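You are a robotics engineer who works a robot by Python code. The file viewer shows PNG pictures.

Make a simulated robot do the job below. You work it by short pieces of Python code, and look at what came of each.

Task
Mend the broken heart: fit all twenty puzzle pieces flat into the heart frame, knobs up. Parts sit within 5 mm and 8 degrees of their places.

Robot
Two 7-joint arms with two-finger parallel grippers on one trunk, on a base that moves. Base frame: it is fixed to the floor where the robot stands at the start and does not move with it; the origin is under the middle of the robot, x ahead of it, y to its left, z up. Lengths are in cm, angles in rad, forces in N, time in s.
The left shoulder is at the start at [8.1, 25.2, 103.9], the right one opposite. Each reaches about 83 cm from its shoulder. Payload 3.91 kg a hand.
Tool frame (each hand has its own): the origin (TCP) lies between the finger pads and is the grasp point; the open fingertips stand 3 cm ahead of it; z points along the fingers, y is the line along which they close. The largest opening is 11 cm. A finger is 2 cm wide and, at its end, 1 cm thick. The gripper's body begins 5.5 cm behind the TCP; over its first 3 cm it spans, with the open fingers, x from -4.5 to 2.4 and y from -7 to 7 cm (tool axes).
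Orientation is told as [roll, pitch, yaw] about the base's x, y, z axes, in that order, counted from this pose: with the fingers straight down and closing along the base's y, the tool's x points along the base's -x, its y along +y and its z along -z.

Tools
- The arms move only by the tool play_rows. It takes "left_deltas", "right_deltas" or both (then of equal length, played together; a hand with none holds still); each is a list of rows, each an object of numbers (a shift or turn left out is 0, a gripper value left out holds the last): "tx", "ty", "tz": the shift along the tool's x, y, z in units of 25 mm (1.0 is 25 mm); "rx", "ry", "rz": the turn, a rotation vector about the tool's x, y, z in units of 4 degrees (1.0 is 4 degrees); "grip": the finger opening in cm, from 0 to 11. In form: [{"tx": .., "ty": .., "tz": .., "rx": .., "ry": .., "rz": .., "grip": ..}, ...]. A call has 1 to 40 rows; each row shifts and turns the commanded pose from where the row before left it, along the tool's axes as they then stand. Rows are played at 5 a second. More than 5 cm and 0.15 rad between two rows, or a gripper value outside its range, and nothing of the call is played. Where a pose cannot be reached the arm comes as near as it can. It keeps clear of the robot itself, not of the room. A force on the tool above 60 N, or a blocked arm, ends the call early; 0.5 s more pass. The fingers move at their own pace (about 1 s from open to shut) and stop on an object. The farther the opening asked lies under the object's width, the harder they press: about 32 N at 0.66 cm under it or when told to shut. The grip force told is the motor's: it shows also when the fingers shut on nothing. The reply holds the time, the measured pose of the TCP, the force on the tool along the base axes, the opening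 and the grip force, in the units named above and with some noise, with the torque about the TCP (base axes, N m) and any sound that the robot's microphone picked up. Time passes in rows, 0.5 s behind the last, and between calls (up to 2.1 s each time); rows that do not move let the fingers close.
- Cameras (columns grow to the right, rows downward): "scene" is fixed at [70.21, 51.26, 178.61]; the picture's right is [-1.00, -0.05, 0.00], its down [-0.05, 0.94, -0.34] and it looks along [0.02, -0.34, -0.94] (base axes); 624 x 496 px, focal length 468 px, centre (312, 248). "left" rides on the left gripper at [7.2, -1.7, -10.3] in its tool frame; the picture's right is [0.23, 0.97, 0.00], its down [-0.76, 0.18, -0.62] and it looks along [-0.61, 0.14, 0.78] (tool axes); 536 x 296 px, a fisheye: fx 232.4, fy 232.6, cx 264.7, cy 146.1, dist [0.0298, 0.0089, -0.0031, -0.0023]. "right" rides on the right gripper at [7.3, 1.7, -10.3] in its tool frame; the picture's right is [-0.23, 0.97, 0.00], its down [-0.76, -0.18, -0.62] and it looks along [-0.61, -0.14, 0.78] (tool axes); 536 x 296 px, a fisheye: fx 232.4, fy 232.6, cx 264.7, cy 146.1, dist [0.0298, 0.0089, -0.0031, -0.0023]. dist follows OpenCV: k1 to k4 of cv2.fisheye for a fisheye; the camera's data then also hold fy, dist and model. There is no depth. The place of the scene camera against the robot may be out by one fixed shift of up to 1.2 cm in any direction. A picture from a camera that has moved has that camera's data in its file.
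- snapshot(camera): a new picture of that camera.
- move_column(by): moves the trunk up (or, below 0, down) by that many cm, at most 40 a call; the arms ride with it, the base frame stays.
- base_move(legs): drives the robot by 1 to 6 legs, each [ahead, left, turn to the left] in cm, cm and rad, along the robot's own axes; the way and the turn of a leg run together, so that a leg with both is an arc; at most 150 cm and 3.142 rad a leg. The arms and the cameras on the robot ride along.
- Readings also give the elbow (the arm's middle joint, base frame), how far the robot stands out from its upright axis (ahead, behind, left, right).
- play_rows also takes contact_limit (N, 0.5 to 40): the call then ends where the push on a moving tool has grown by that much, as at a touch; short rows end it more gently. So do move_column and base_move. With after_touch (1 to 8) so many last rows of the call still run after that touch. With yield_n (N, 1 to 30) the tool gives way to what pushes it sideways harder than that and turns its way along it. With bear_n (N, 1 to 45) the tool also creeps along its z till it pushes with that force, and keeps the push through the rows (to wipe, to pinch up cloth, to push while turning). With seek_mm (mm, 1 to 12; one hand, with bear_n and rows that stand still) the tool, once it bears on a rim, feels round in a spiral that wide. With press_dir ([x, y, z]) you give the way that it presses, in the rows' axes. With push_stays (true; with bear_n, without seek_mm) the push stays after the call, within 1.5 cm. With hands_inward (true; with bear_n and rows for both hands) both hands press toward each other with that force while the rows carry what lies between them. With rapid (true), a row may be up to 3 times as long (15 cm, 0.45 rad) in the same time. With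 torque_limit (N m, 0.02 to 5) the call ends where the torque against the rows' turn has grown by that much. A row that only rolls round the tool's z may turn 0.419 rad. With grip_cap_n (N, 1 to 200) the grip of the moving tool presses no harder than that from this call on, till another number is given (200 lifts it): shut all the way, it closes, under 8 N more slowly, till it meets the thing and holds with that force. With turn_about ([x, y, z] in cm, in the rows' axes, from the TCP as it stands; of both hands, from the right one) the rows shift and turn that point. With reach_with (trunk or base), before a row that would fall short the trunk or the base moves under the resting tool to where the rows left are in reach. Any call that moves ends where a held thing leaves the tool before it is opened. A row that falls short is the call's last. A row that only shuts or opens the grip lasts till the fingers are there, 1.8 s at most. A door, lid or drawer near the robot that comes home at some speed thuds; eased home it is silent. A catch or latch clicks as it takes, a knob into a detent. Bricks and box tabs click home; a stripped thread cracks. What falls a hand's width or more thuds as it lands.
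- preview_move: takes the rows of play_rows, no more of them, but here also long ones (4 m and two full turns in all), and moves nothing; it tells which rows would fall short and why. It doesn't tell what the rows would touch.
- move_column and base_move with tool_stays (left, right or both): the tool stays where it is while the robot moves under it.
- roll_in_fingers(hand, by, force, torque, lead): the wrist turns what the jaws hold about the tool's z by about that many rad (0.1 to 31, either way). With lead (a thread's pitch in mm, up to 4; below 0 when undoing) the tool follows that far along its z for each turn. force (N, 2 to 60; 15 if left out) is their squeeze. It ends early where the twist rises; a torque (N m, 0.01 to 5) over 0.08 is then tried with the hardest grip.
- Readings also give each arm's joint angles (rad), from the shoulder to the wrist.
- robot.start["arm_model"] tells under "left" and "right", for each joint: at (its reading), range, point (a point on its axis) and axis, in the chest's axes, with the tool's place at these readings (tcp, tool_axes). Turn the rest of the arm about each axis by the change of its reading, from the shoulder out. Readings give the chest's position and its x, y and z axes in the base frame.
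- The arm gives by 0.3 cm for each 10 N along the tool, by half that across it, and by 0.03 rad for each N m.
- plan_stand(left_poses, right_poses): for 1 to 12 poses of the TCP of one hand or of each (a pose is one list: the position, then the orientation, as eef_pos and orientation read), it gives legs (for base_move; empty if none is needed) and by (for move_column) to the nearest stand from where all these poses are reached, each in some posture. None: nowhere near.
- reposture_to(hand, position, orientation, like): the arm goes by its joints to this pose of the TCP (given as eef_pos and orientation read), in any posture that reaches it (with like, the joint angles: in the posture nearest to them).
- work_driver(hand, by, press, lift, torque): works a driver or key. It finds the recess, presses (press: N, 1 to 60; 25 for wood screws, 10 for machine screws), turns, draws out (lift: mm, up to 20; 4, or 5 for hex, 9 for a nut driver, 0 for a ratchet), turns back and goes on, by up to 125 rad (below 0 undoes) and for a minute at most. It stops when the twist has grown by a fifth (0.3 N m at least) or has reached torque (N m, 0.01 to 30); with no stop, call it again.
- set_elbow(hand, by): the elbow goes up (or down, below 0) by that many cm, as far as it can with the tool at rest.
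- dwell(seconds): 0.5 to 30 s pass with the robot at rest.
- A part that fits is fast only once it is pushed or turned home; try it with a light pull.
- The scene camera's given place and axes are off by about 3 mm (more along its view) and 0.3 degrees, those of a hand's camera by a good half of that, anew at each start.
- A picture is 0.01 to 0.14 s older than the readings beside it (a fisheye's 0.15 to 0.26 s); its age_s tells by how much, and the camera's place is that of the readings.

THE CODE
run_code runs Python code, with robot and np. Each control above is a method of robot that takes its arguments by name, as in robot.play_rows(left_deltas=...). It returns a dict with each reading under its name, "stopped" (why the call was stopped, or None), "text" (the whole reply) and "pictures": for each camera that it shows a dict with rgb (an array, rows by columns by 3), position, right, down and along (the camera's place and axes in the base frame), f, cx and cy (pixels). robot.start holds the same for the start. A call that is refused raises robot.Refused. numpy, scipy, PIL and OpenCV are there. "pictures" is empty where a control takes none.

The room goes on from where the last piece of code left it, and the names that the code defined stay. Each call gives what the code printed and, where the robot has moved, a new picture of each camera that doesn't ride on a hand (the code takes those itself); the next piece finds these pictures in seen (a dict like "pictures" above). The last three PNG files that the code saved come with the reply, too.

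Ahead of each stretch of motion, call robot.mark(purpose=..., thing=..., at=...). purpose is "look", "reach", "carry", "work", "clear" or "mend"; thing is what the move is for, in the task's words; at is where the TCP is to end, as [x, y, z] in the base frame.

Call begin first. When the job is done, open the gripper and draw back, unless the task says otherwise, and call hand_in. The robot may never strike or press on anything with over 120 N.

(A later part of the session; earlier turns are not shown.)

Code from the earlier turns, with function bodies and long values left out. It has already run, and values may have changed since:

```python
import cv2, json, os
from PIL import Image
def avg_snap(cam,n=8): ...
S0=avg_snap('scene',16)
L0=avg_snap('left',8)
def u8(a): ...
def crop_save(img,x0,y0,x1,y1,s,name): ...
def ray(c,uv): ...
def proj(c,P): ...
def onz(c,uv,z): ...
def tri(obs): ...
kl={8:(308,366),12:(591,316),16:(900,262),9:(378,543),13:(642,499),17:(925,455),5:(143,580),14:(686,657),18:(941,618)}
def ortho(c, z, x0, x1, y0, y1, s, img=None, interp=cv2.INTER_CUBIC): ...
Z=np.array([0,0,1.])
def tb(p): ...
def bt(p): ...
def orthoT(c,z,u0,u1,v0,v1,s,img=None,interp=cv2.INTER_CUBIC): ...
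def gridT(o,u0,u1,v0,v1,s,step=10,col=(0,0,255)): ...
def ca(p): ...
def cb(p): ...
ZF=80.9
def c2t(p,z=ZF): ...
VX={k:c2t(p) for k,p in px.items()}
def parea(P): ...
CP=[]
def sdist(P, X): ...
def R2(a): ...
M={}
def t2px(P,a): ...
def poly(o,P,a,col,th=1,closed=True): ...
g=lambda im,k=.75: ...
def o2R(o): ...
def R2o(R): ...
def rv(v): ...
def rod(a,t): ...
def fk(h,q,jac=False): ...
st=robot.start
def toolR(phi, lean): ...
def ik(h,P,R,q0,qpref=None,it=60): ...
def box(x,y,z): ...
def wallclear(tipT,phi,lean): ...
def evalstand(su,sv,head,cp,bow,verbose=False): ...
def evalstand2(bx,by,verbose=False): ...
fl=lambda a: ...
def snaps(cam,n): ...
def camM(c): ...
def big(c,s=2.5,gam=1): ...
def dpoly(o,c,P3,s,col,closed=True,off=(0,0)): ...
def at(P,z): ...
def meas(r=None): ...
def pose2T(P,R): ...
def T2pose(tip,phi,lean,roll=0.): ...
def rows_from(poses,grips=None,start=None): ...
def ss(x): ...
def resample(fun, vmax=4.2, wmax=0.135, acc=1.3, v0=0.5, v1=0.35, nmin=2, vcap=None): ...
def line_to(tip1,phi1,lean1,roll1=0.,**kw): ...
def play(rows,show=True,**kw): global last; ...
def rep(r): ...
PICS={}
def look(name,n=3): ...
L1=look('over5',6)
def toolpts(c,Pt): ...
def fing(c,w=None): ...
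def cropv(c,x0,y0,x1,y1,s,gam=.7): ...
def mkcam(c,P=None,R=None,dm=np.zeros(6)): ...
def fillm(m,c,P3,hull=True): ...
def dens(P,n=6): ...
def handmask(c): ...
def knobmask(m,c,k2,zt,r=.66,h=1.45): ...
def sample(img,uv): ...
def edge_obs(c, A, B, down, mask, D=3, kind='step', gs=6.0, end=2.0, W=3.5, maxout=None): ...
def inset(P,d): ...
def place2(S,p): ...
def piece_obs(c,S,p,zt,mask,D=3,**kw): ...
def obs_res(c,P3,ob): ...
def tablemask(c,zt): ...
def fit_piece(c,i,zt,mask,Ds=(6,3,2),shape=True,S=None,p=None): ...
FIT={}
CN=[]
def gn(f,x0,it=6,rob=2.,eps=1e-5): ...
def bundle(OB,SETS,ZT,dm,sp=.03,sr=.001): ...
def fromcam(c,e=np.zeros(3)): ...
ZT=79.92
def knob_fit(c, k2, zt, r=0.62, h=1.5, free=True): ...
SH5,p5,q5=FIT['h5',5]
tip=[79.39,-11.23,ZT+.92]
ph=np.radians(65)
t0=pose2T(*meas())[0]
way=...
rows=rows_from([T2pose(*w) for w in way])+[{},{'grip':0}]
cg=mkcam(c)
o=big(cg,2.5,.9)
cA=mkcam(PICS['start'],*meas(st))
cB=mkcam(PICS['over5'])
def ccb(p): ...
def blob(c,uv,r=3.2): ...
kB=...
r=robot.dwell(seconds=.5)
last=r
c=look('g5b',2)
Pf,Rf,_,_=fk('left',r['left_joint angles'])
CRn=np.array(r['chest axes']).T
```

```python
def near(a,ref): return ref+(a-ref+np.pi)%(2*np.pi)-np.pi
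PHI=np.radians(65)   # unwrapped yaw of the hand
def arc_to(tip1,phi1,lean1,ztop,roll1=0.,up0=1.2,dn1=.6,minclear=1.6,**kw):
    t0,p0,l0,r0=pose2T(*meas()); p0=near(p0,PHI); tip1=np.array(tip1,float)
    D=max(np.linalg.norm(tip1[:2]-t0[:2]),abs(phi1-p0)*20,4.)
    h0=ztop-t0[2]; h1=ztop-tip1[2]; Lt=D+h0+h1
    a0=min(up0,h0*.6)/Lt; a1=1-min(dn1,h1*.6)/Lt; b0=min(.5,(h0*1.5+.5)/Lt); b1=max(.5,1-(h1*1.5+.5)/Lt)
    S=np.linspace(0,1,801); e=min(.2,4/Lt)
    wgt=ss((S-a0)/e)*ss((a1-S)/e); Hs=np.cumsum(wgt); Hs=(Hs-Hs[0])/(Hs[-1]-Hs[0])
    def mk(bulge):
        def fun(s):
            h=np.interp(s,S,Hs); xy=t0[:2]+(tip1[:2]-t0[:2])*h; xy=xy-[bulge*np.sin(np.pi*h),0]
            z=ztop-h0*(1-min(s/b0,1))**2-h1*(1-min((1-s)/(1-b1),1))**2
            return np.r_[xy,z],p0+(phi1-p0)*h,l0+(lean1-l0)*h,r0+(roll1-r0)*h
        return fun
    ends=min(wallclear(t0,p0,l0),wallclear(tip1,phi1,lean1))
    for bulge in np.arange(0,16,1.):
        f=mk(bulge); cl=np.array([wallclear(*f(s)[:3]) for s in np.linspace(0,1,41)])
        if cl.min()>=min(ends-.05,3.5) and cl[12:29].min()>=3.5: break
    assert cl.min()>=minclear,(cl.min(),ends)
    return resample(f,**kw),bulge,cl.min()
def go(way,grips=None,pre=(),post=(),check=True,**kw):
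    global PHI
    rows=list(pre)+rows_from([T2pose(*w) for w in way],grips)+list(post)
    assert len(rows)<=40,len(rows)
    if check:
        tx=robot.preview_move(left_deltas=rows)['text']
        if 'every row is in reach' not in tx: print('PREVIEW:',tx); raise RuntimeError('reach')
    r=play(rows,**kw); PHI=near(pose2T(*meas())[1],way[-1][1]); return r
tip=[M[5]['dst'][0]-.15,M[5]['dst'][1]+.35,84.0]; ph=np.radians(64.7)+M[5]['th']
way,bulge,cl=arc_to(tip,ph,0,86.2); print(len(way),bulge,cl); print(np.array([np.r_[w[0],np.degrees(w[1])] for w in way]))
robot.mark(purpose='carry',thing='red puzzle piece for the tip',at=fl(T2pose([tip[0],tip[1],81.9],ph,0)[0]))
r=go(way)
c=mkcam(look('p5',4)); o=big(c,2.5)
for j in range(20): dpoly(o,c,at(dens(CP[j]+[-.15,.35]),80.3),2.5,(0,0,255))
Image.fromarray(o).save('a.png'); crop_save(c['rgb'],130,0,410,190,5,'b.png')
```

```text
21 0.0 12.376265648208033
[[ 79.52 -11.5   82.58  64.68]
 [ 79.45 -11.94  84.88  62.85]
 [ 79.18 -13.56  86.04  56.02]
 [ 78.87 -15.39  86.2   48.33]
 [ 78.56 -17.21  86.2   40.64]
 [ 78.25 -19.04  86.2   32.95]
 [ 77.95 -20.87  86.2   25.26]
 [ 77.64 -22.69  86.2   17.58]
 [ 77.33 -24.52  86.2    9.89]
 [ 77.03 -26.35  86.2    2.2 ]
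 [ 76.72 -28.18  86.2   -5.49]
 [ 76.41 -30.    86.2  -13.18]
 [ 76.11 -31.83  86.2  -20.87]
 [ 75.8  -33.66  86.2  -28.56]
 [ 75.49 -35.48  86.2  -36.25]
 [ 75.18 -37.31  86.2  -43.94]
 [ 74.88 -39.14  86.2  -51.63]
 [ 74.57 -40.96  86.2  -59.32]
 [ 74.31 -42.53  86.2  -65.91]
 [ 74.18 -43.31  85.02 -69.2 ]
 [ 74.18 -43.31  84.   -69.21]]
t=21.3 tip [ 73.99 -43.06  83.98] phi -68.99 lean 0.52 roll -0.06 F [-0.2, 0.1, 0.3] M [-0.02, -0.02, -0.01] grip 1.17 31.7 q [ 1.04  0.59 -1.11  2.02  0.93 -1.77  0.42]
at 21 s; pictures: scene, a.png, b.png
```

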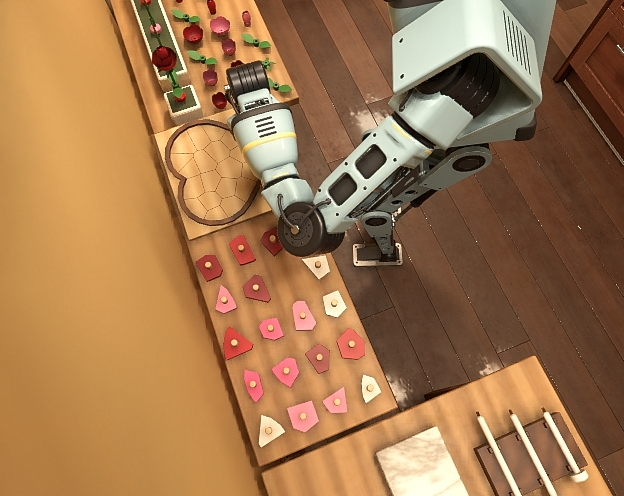

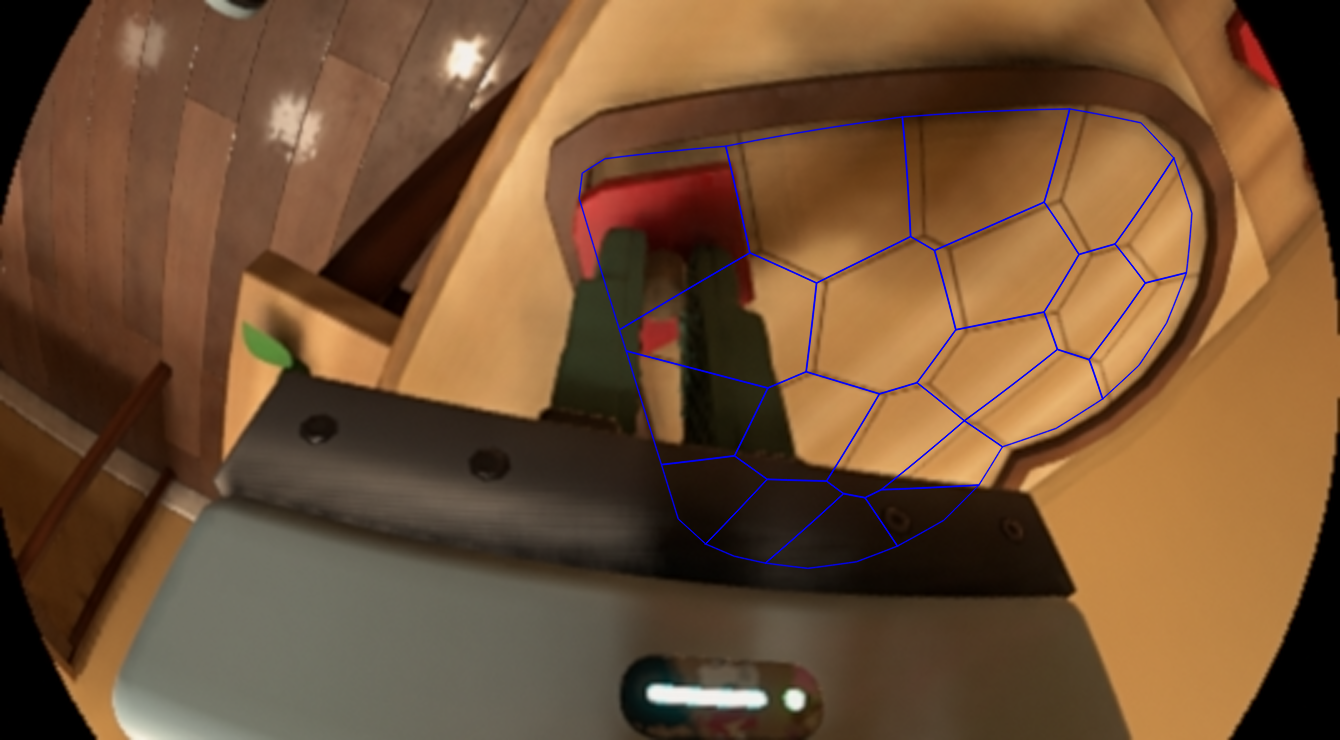

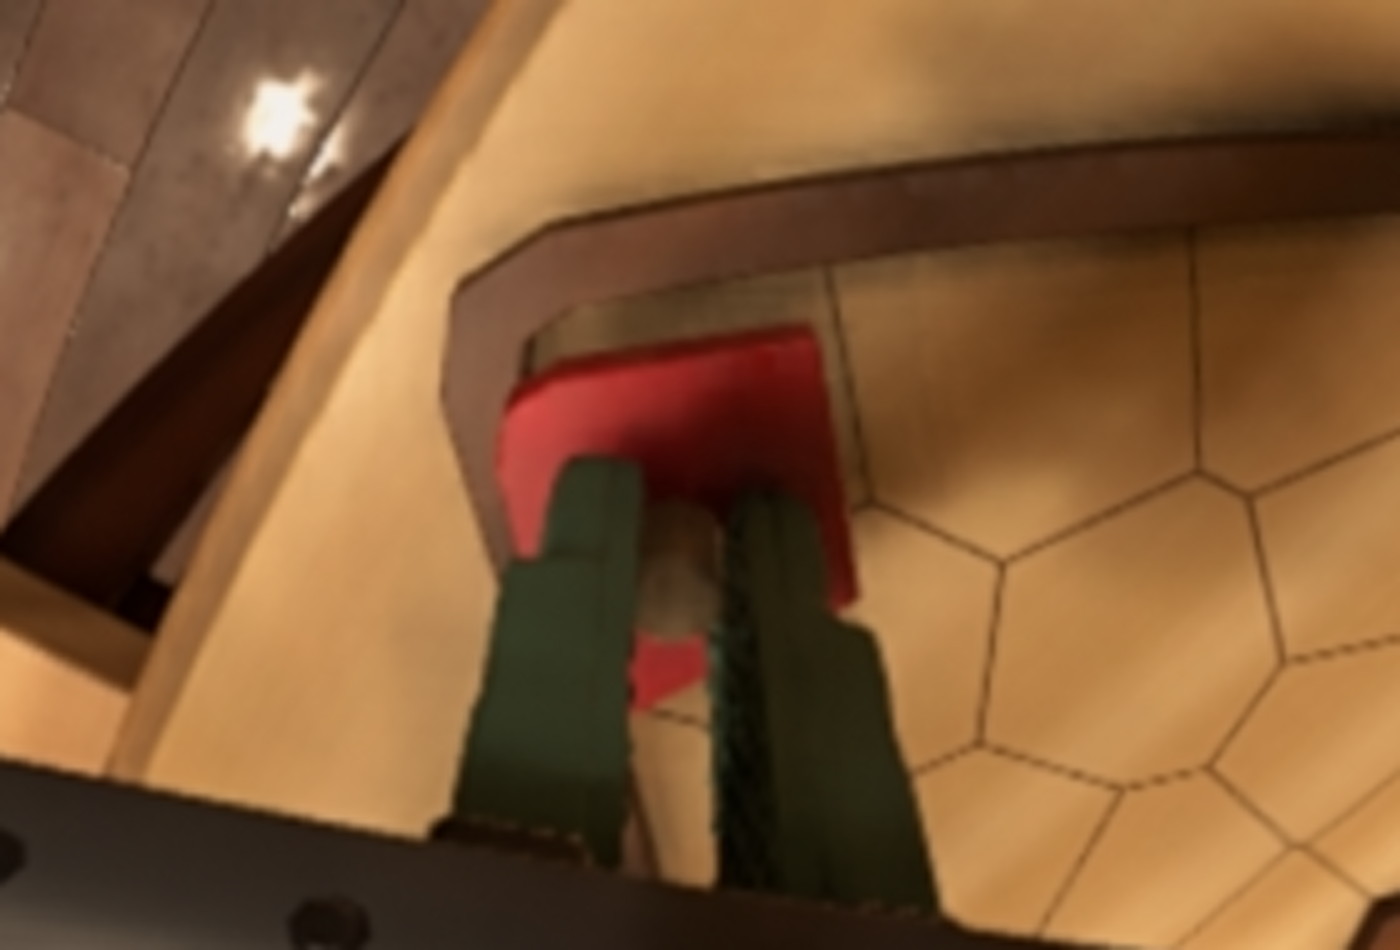

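```python
from collections import Counter
cnt=Counter(tuple(sorted((cn[k],cn[(k+1)%len(cn)]))) for cn in CN for k in range(len(cn)))
LINES=[e for e,n in cnt.items() if n==2]; print(len(LINES),LINES)
ZB=80.3
def camd(c,d):
    q=dict(c); Rd=rv(d[3:]); piv=c['P']+c['R'][:,2]*3.4
    q['position']=piv+Rd@(c['position']-piv)+d[:3]; q['right'],q['down'],q['along']=camM(c)@Rd.T
    q['P']=piv+Rd@(c['P']-piv)+d[:3]; q['R']=Rd@c['R']; return q
def line_obs(c,mask,D=3,gs=8.,zb=None):
    zb=ZB if zb is None else zb; ob=[]
    for k,(a,b) in enumerate(LINES):
        A,B=at([VX[a],VX[b]],zb)
        ob+=[[k]+o for o in edge_obs(c,A,B,None,mask,D,kind='line',gs=gs,end=3.,W=2.5)]
    return np.array(ob).reshape(-1,7)
def line_res(c,VXd,ob,zb=None):
    zb=ZB if zb is None else zb
    A=np.array([VXd[a] for a,b in LINES])[ob[:,0].astype(int)]; B=np.array([VXd[b] for a,b in LINES])[ob[:,0].astype(int)]
    return ((proj(c,at(A+(B-A)*ob[:,1:2],zb))-ob[:,2:4])*ob[:,4:6]).sum(1)
c0=mkcam(PICS['p5']); mk=handmask(c0); cv2.fillPoly(mk,[np.array([(228,75),(240,68),(294,63),(304,122),(250,150),(228,110)],np.int32)],1); mk=cv2.dilate(mk,np.ones((3,3),np.uint8))
# coarse start from four crossings
pp={'W':(870,500),'S':(1003,563),'T':(1198,470),'R':(982,744),'G':(1283,662),'H':(1210,767)}
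uv=(np.array(list(pp.values()))+.5)/5-.5+[130,0]
d,res,_=gn(lambda d:np.r_[(proj(camd(c0,d),at([VX[k] for k in pp],ZB))-uv).ravel(),d[3:]/.005],np.zeros(6)); print(d,res)
for D in (4,2.5):
    ob=line_obs(camd(c0,d),mk,D); d,res,sd=gn(lambda d:np.r_[line_res(camd(c0,d),VX,ob)*1.5,d[3:]/.005],d); print(len(ob),bt(d[:3]),np.degrees(d[3:]),res.std()/1.5)
c=camd(c0,d); CAM={'p5':c}
a=(68,98,-50,-27,36)
o=gridT(g(orthoT(c,ZB+.8,*a),.6),*a,step=5); Image.fromarray(o).save('a.png')
a=(68,98,-59,-28,36); Image.fromarray(gridT(orthoT(S0,ZF+.8,*a),*a,step=5)).save('b.png')
```

```text
42 [('B', 'b'), ('A', 'B'), ('A', 'a'), ('D', 'd'), ('B', 'D'), ('V', 'v'), ('E', 'V'), ('D', 'E'), ('T', 't'), ('T', 'U'), ('U', 'V'), ('W', 'w'), ('S', 'W'), ('S', 'T'), ('W', 'w2'), ('Q', 'q'), ('Q', 'R'), ('R', 'S'), ('P', 'p'), ('P', 'Q'), ('O', 'o'), ('O', 'P'), ('L', 'l'), ('L', 'M'), ('M', 'O'), ('K', 'k'), ('K', 'L'), ('J', 'j'), ('J', 'K'), ('I', 'i'), ('I', 'J'), ('A', 'C'), ('C', 'I'), ('E', 'F'), ('C', 'F'), ('G', 'U'), ('F', 'G'), ('G', 'H'), ('H', 'I'), ('H', 'N'), ('M', 'N'), ('N', 'R')]
[ 0.41 -0.62 -0.41 -0.    0.    0.  ] [-0.04  0.22  0.44  0.11 -0.11 -0.2  -0.09  0.22  0.53 -0.48 -0.87  0.07 -0.08  0.07  0.04]
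75 [ 0.22 -0.8  -0.56] [-0.05 -0.27  0.4 ] 0.304569517872257
75 [ 0.22 -0.79 -0.56] [-0.05 -0.26  0.39] 0.3074108668720408
at 21 s; pictures: a.png, b.png
```

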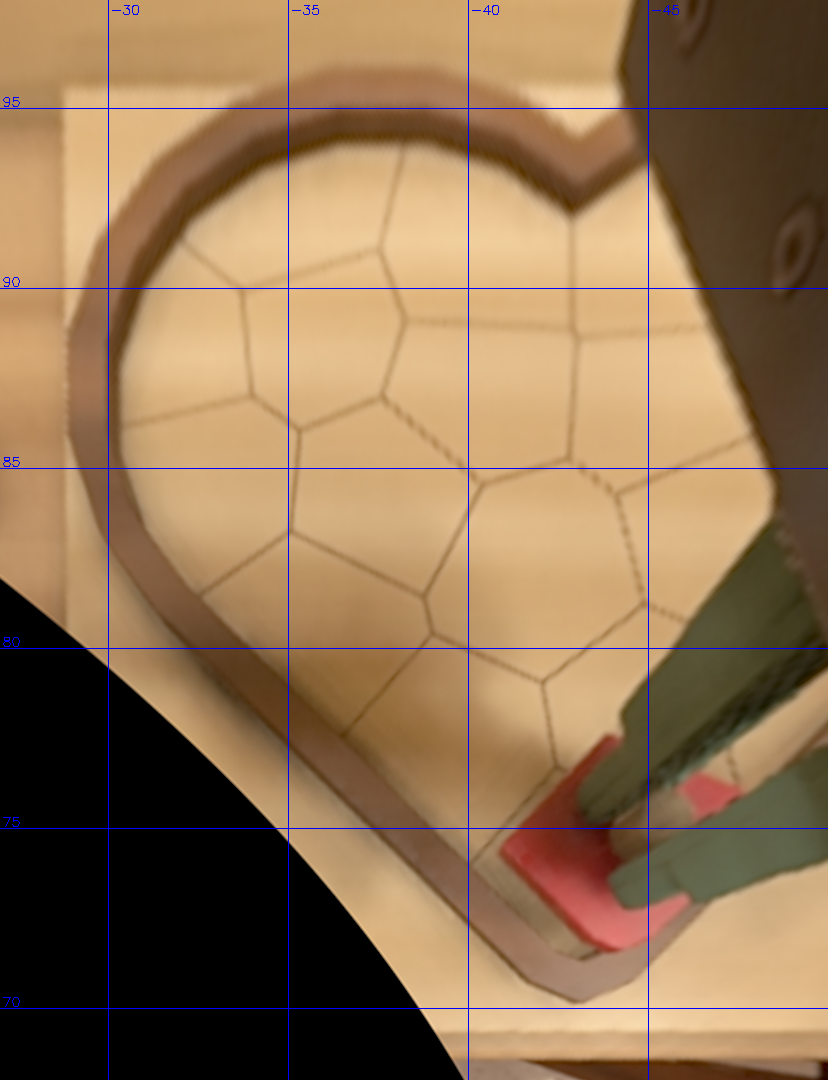

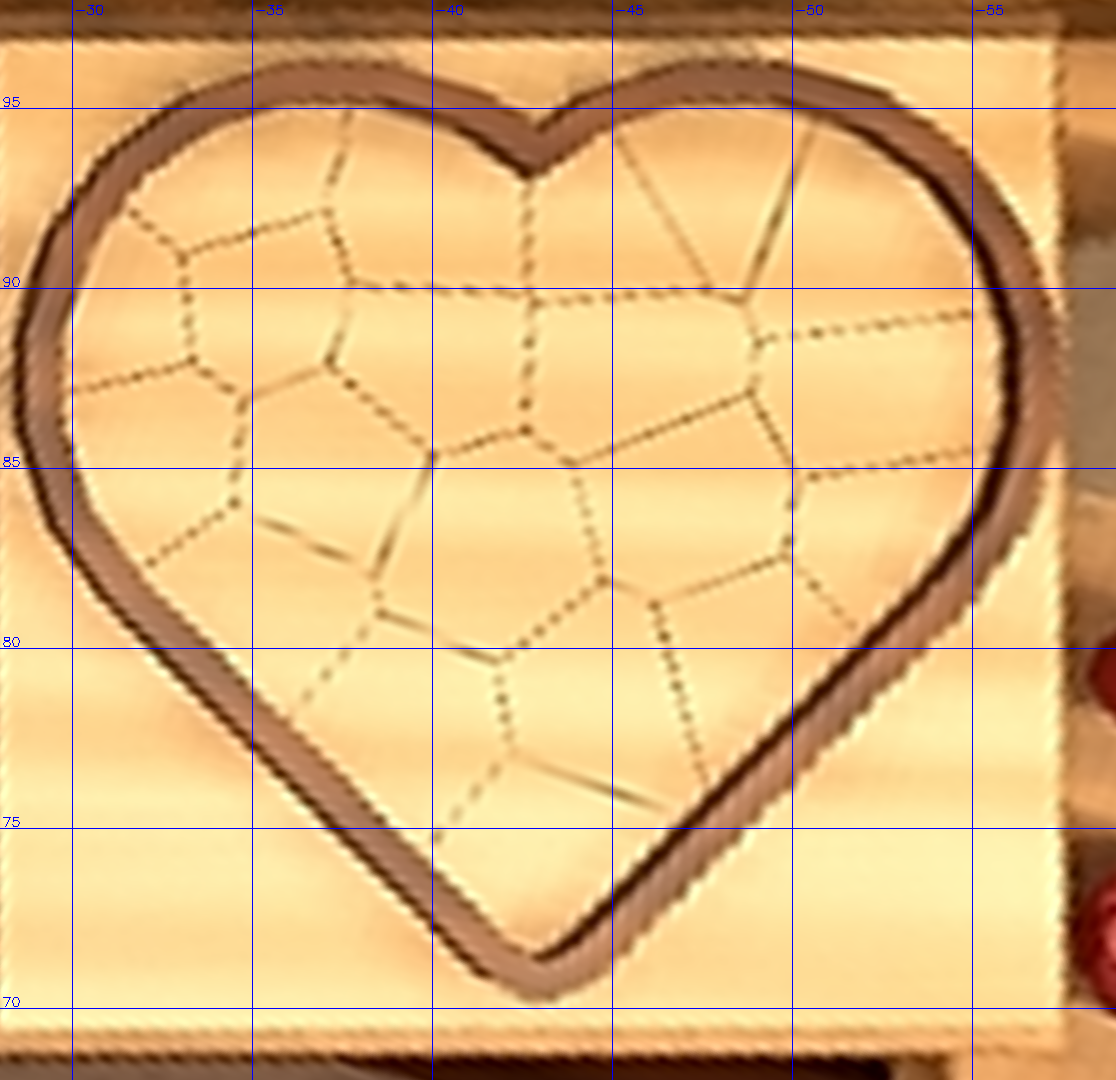

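```python
oo=np.array([(580,1002),(530,981),(165,622),(100,530),(68,430),(68,330),(100,235),(155,160),(238,100),(335,68),(435,68),(525,100),(578,140)],float)
oo=np.stack([98-(oo[:,1]+.5)/36,-27-(oo[:,0]+.5)/36],1)
v0=(oo[0,1]+oo[-1,1])/2
half=np.c_[oo[:,0],oo[:,1]-v0]; half[0,1]=half[-1,1]=0
def full(half,v0,ang):
    P=np.r_[half[::-1],(half*[1,-1])[1:-1]]       # notch, left side down to the tip, right side up: ccw
    return (P-[83,0])@R2(ang).T+[83,v0]
P=full(half,v0,0); print(parea(P)[0])
hin=inset(P,1.2)[:13][::-1]-[0,v0]; hin[0,1]=hin[-1,1]=0
HM=dict(half=hin,v0=v0,ang=0.,w=1.2,h=.8)
def rims(HM): 
    Pi=full(HM['half'],HM['v0'],HM['ang']); return Pi,inset(Pi,-HM['w'])
def rim_obs(c,mask,D=3,zb=None,W=3.,gs=9.):
    zb=ZB if zb is None else zb; Pi,Po=rims(HM); out=[]
    for P in (Pi[::-1],Po):
        P3=at(P,zb+HM['h']); ob=[]
        for e in range(len(P)):
            ob+=[[e]+o for o in edge_obs(c,P3[e],P3[(e+1)%len(P)],np.array([0,0,-HM['h']]),mask,D,gs=gs,end=3.,W=W)]
        out.append(np.array(ob).reshape(-1,7))
    return out
def rim_res(c,HMd,obs,zb=None):
    zb=ZB if zb is None else zb; Pi,Po=rims(HMd)
    return np.r_[obs_res(c,at(Pi[::-1],zb+HMd['h']),obs[0]),obs_res(c,at(Po,zb+HMd['h']),obs[1])]
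def rimmask(c,zb=None):
    zb=ZB if zb is None else zb; Pi,Po=rims(HM); m=np.zeros(c['rgb'].shape[:2],np.uint8); n=len(Pi)
    for e in range(n):
        q=np.array([Pi[e],Pi[(e+1)%n],Po[(e+1)%n],Po[e]]); 
        for t0,t1 in ((0,.34),(.33,.67),(.66,1)):
            qq=np.array([q[0]+(q[1]-q[0])*t0,q[0]+(q[1]-q[0])*t1,q[3]+(q[2]-q[3])*t1,q[3]+(q[2]-q[3])*t0]); fillm(m,c,np.r_[at(qq,zb),at(qq,zb+HM['h'])])
    return m
# split the nearly fourfold crossing I in two
VX['I2']=VX['I']+[-.12,-.06]; VX['I']=VX['I']+[.1,.04]
LINES=[e for e in LINES if 'I' not in e]+[('I','i'),('C','I'),('I2','J'),('H','I2')]
LV=sorted(set(sum([list(e) for e in LINES],[])))
SC=dict(S0); SC['position']=S0['position']-[0,0,ZF-ZB]
HOBS={}; MASK={'p5':mk}
def observe(nm,D=2.5):
    c=CAM[nm]; m=MASK[nm]
    HOBS[nm]=(line_obs(c,m|cv2.dilate(rimmask(c),np.ones((3,3),np.uint8)),D),rim_obs(c,m,D))
SOB=line_obs(SC,np.zeros((496,624),np.uint8)|rimmask(SC),1.5,gs=5.)
print('scene obs',len(SOB),line_res(SC,VX,SOB).std())
BASE={'p5':c0}; DD={'p5':d}
VX0=dict(VX); half0=hin.copy()
def heart_fit(names):
    global VX,HM
    x0=np.r_[np.concatenate([VX[k] for k in LV]),HM['half'].ravel(),HM['v0'],HM['ang'],HM['w'],HM['h'],np.concatenate([DD[n] for n in names])]; n1=2*len(LV); n2=n1+26
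    def un(x): return {k:x[2*j:2*j+2] for j,k in enumerate(LV)},dict(half=x[n1:n2].reshape(-1,2),v0=x[n2],ang=x[n2+1],w=x[n2+2],h=x[n2+3])
    def f(x):
        vx,hm=un(x); out=[line_res(SC,vx,SOB)/.3,(x[:n1]-np.concatenate([VX0[k] for k in LV]))/.3,(hm['half']-half0).ravel()/.4,hm['half'][[0,-1],1]/.001,[hm['ang']/.004]]
        for j,nm in enumerate(names):
            d=x[n2+4+6*j:n2+10+6*j]; c=camd(BASE[nm],d); lo,ro=HOBS[nm]
            out+=[d[3:]/.004,line_res(c,vx,lo)*lo[:,6]*.7,rim_res(c,hm,ro)*np.r_[ro[0][:,6],ro[1][:,6]]*.5]
        return np.concatenate(out)
    x,res,sd=gn(f,x0,it=4); vx,HM=un(x); VX.update(vx)
    for j,nm in enumerate(names):
        DD[nm]=x[n2+4+6*j:n2+10+6*j]; CAM[nm]=c=camd(BASE[nm],DD[nm]); lo,ro=HOBS[nm]
        print(nm,'d',bt(DD[nm][:3]),np.degrees(DD[nm][3:]),'lines %d %.2f rim %d %.2f'%(len(lo),line_res(c,VX,lo).std(),len(ro[0])+len(ro[1]),rim_res(c,HM,ro).std()))
    print('v0 %.3f ang %.2f w %.3f h %.3f'%(HM['v0'],np.degrees(HM['ang']),HM['w'],HM['h']),'scene rms %.2f'%line_res(SC,VX,SOB).std())
for D in (4,2.5,2): observe('p5',D); heart_fit(['p5'])
def draw_heart(o,c,s,off=(0,0),zb=None):
    zb=ZB if zb is None else zb
    for a,b in LINES: dpoly(o,c,at(np.linspace(VX[a],VX[b],6),zb),s,(0,0,255),False,off)
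    for P in rims(HM): dpoly(o,c,at(dens(P),zb+HM['h']),s,(0,255,255),True,off)
c=CAM['p5']; o=cropv(c,200,10,510,210,4.5,.7); draw_heart(o,c,4.5,(200,10))
for ob in (HOBS['p5'][0],*HOBS['p5'][1]):
    for b in ob: cv2.circle(o,tuple(int(x) for x in (b[2:4]+.5-[200,10])*4.5),2,(255,0,0),-1)
Image.fromarray(o).save('a.png')
o=cropv(SC,155,110,290,235,8,1); draw_heart(o,SC,8,(155,110)); Image.fromarray(o).save('b.png'); print(HM['half'])
```

```text
515.8186728395065
scene obs 64 0.1962020622680198
p5 d [ 0.22 -0.73 -0.54] [-0.07 -0.13  0.19] lines 71 0.03 rim 82 0.78
v0 -43.090 ang 0.05 w 1.054 h 0.973 scene rms 0.07
p5 d [ 0.24 -0.74 -0.61] [ 0.04 -0.29  0.22] lines 70 0.03 rim 82 0.60
v0 -43.060 ang 0.03 w 1.014 h 1.035 scene rms 0.07
p5 d [ 0.24 -0.74 -0.61] [ 0.04 -0.3   0.2 ] lines 71 0.03 rim 82 0.63
v0 -43.061 ang 0.04 w 1.009 h 1.047 scene rms 0.07
[[71.25 -0.  ]
 [71.58  0.77]
 [81.65 10.83]
 [83.81 12.38]
 [86.14 13.05]
 [88.63 13.04]
 [90.78 12.27]
 [92.63 10.85]
 [94.05  8.96]
 [94.8   6.57]
 [94.82  4.21]
 [94.09  2.11]
 [92.85 -0.  ]]
at 21 s; pictures: a.png, b.png
```

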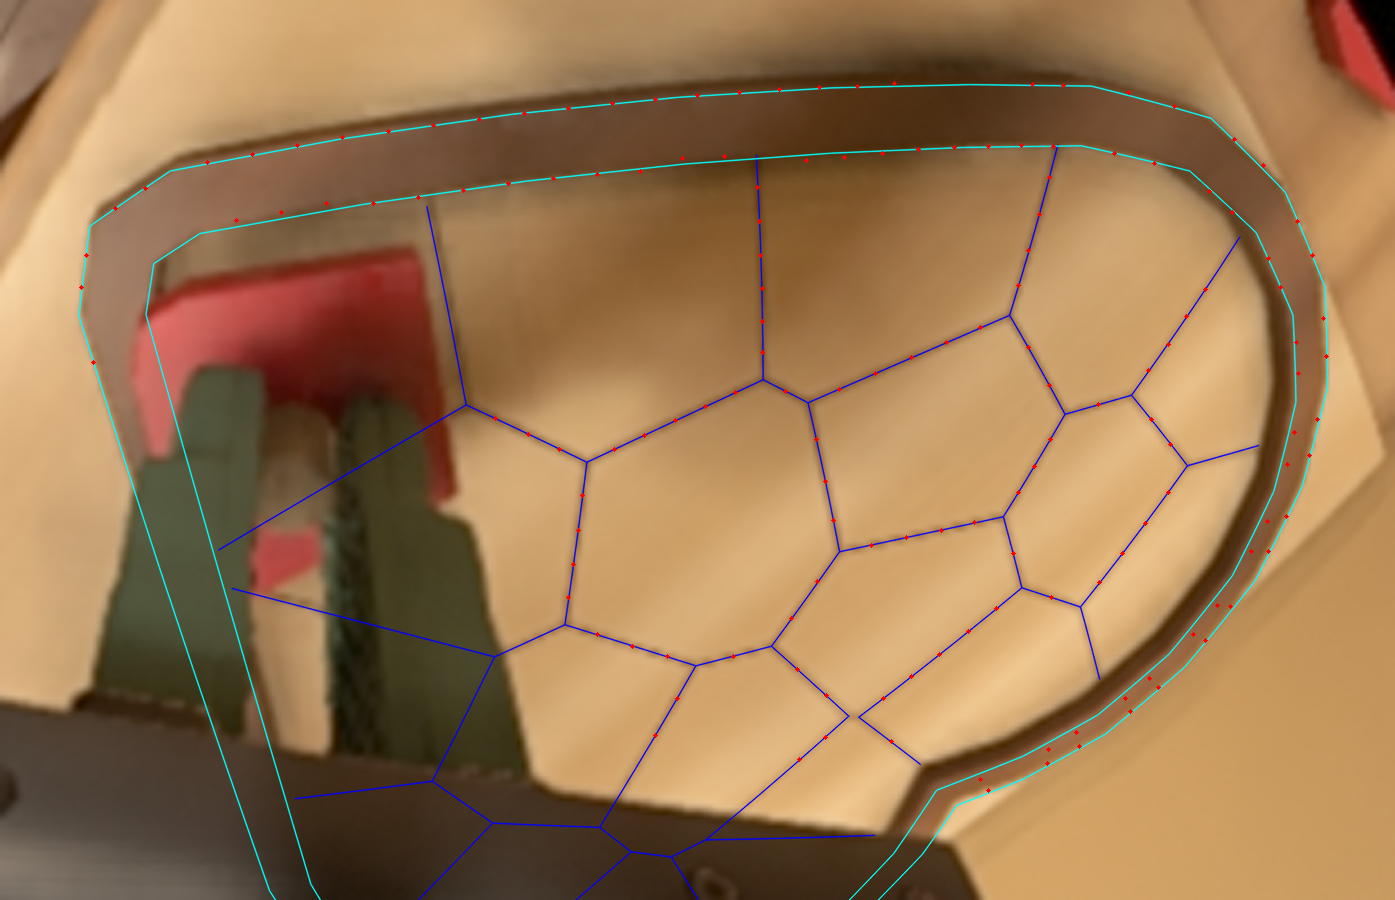

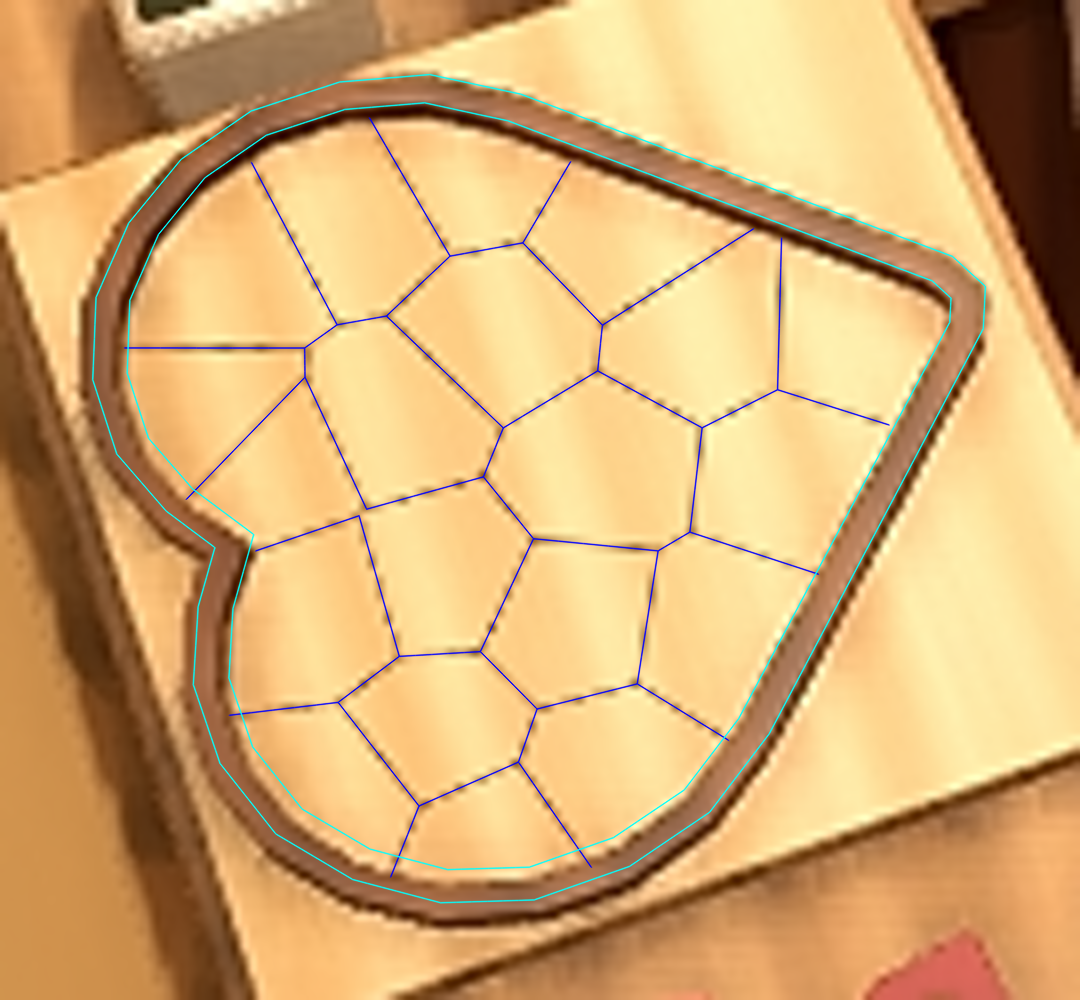

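```python
def prof_plot(c,A,B,name=None,span=(-10,22)):
    t=np.linspace(.3,.7,7); X=A+(B-A)*t[:,None]; hs=np.arange(-.8,1.8,.04)
    G=proj(c,X[:,None]-np.array([0,0,1.])*hs[None,:,None]); I=sample(c['rgb'],G).mean(0)
    return hs,I
im=np.full((900,1300,3),255,np.uint8)
def plot(k,hs,I,title):
    x0=(k%3)*430+10; y0=(k//3)*300+280
    for h in np.arange(-.8,1.81,.2): 
        x=int(x0+(h+.8)*155); cv2.line(im,(x,y0),(x,y0-255),(220,220,220),1); cv2.putText(im,'%.1f'%h,(x-10,y0+12),0,.32,(0,0,0),1)
    for ch,col in enumerate([(255,0,0),(0,160,0),(0,0,255)]):
        cv2.polylines(im,[np.stack([x0+(hs+.8)*155,y0-I[:,ch]],1).astype(np.int32)],False,col,1,cv2.LINE_AA)
    cv2.putText(im,title,(x0,y0-260),0,.5,(0,0,0),1)
k=0
cg=mkcam(PICS['g5']); ch5=mkcam(PICS['h5'])
for cc,zt,ids_ in ((cg,80.15,(3,6,8)),(ch5,79.92,(3,7,8))):
    mk_=tablemask(cc,zt)
    for i in ids_:
        f=fit_piece(cc,i,zt,mk_,Ds=(8,5,3,2)); 
        if f is None: continue
        P=at(place2(f[0],f[1]),zt); n=len(P); best_=None
        for e in range(n):
            A,B=P[e],P[(e+1)%n]; no=np.cross(B-A,Z); no/=np.linalg.norm(no); v=cc['position']-(A+B)/2; sc=no@v/np.linalg.norm(v)*min(np.linalg.norm(B-A),2.5)
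            if best_ is None or sc>best_[0]: best_=(sc,A,B)
        plot(k,*prof_plot(cc,best_[1],best_[2]),'piece %d'%i); k+=1
Pi,Po=rims(HM); c=CAM['p5']; P=at(Pi,ZB+HM['h'])
for e in (0,2,3): plot(k,*prof_plot(c,P[e],P[e+1]),'rim %d'%e); k+=1
Image.fromarray(im).save('a.png')
```

```text
at 21 s; pictures: a.png
```

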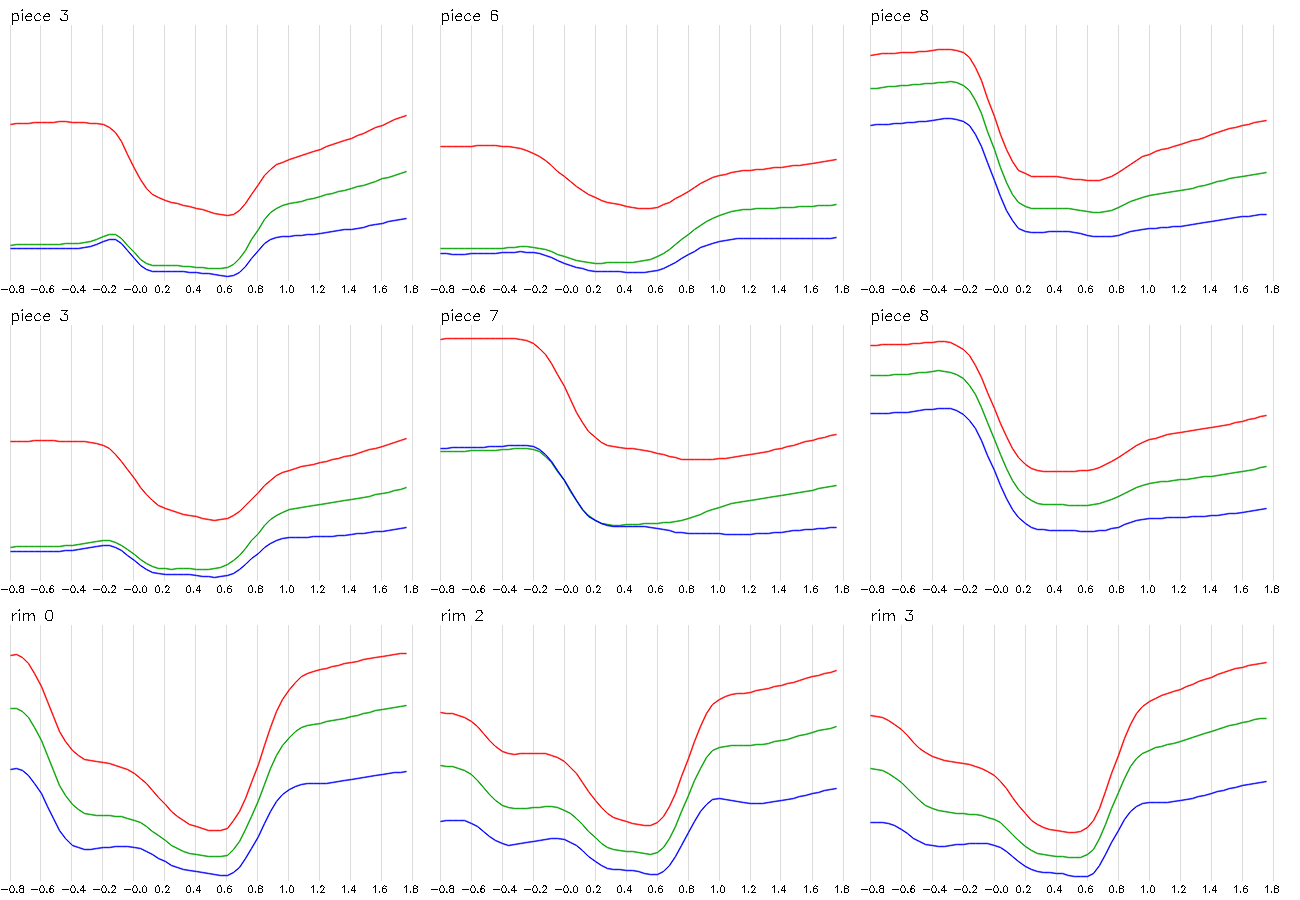

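```python
def rim_obs(c,mask,D=3,zb=None,W=2.5,gs=9.):
    # silhouette of the rim against the light board: its foot where the wall faces the camera, else its top edge
    zb=ZB if zb is None else zb; Pi,Po=rims(HM); out=[]
    for P in (Pi[::-1],Po):
        P3=at(P,zb+HM['h']); ob=[]; n=len(P)
        for e in range(n):
            A,B=P3[e],P3[(e+1)%n]; no=np.cross(B-A,Z); no/=np.linalg.norm(no)
            for o in edge_obs(c,A,B,np.array([0,0,-HM['h']]),mask,D,gs=gs,end=3.,W=W):
                X=A+(B-A)*o[0]; uv=proj(c,np.array([X,X-Z*HM['h'],X-no*HM['w']])); nn=np.array(o[3:5]); w=(uv[1]-uv[0])@nn
                if abs((uv[2]-uv[0])@nn)<W+D*.6+.5: continue
                if w>0: o[1:3]=np.array(o[1:3])+(uv[1]-uv[0])
                ob.append([e]+list(o)+[w>0])
        out.append(np.array(ob,float).reshape(-1,8))
    return out
def rim_res(c,HMd,obs,zb=None):
    zb=ZB if zb is None else zb; out=[]
    Pi,Po=rims(HMd)
    for P,ob in zip((Pi[::-1],Po),obs):
        e=ob[:,0].astype(int); X=P[e]+(P[(e+1)%len(P)]-P[e])*ob[:,1:2]
        X=tb(np.c_[X,zb+HMd['h']*(1-ob[:,7])]); out.append(((proj(c,X)-ob[:,2:4])*ob[:,4:6]).sum(1))
    return np.concatenate(out)
HM.update(h=.65,w=1.2,v0=-43.0); HM['half']=HM['half']+np.c_[np.clip(HM['half'][:,0]-83,-3,20)*.025,HM['half'][:,1]*.012]; half0=HM['half'].copy()
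_hf=heart_fit
SROB=None
def heart_fit(names,verbose=True):
    global VX,HM
    x0=np.r_[np.concatenate([VX[k] for k in LV]),HM['half'].ravel(),HM['v0'],HM['ang'],HM['w'],HM['h'],np.concatenate([DD[n] for n in names])]; n1=2*len(LV); n2=n1+26
    def un(x): return {k:x[2*j:2*j+2] for j,k in enumerate(LV)},dict(half=x[n1:n2].reshape(-1,2),v0=x[n2],ang=x[n2+1],w=x[n2+2],h=x[n2+3])
    vx0=np.concatenate([VX0[k] for k in LV])
    def f(x):
        vx,hm=un(x); out=[line_res(SC,vx,SOB)/.2,rim_res(SC,hm,SROB)/.5,(x[:n1]-vx0)/.3,(hm['half']-half0).ravel()/.3,hm['half'][[0,-1],1]/.001,[hm['ang']/.004,(hm['h']-.65)/.03]]
        for j,nm in enumerate(names):
            d=x[n2+4+6*j:n2+10+6*j]; c=camd(BASE[nm],d); lo,ro=HOBS[nm]
            out+=[d[3:]/.004,line_res(c,vx,lo)*lo[:,6],rim_res(c,hm,ro)*np.r_[ro[0][:,6],ro[1][:,6]]*.5]
        return np.concatenate(out)
    x,res,sd=gn(f,x0,it=4); vx,HM=un(x); VX.update(vx)
    for j,nm in enumerate(names):
        DD[nm]=x[n2+4+6*j:n2+10+6*j]; CAM[nm]=c=camd(BASE[nm],DD[nm]); lo,ro=HOBS[nm]
        if verbose: print(nm,'d',bt(DD[nm][:3]),np.degrees(DD[nm][3:]),'lines %d %.2f rim %d %.2f'%(len(lo),line_res(c,VX,lo).std(),len(ro[0])+len(ro[1]),rim_res(c,HM,ro).std()))
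    print('v0 %.3f ang %.2f w %.3f h %.3f'%(HM['v0'],np.degrees(HM['ang']),HM['w'],HM['h']),'scene rms %.2f %.2f'%(line_res(SC,VX,SOB).std(),rim_res(SC,HM,SROB).std()),len(SROB[0]),len(SROB[1]))
for D in (3.5,2.5,2,2):
    SROB=rim_obs(SC,np.zeros((496,624),np.uint8),1.5,W=1.8,gs=5.); observe('p5',D); heart_fit(['p5'])
c=CAM['p5']; o=cropv(c,200,10,510,210,4.5,.7); draw_heart(o,c,4.5,(200,10))
for ob in (HOBS['p5'][0],*HOBS['p5'][1]):
    for b in ob: cv2.circle(o,tuple(int(x) for x in (b[2:4]+.5-[200,10])*4.5),2,(255,0,0),-1)
Image.fromarray(o).save('a.png')
o=cropv(SC,155,110,290,235,8,1); draw_heart(o,SC,8,(155,110)); Image.fromarray(o).save('b.png'); print(HM['half'])
```

```text
p5 d [ 0.24 -0.79 -0.53] [0.03 0.03 0.44] lines 71 0.03 rim 51 0.35
v0 -43.160 ang -0.01 w 1.161 h 0.662 scene rms 0.07 0.19 36 38
p5 d [ 0.19 -0.73 -0.48] [-0.14 -0.05  0.24] lines 72 0.03 rim 86 0.70
v0 -43.181 ang 0.18 w 1.125 h 0.682 scene rms 0.06 0.16 40 38
p5 d [ 0.19 -0.73 -0.48] [-0.14 -0.06  0.25] lines 72 0.03 rim 82 0.45
v0 -43.178 ang 0.17 w 1.130 h 0.682 scene rms 0.06 0.15 40 38
p5 d [ 0.19 -0.73 -0.48] [-0.13 -0.06  0.26] lines 71 0.03 rim 82 0.45
v0 -43.179 ang 0.17 w 1.129 h 0.682 scene rms 0.06 0.15 40 38
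[[71.31  0.  ]
 [71.63  0.78]
 [81.87 11.01]
 [83.81 12.47]
 [86.25 13.27]
 [88.62 13.28]
 [91.   12.55]
 [93.01 11.08]
 [94.41  9.15]
 [95.21  6.73]
 [95.19  4.23]
 [94.45  2.08]
 [93.05  0.  ]]
at 21 s; pictures: a.png, b.png
```

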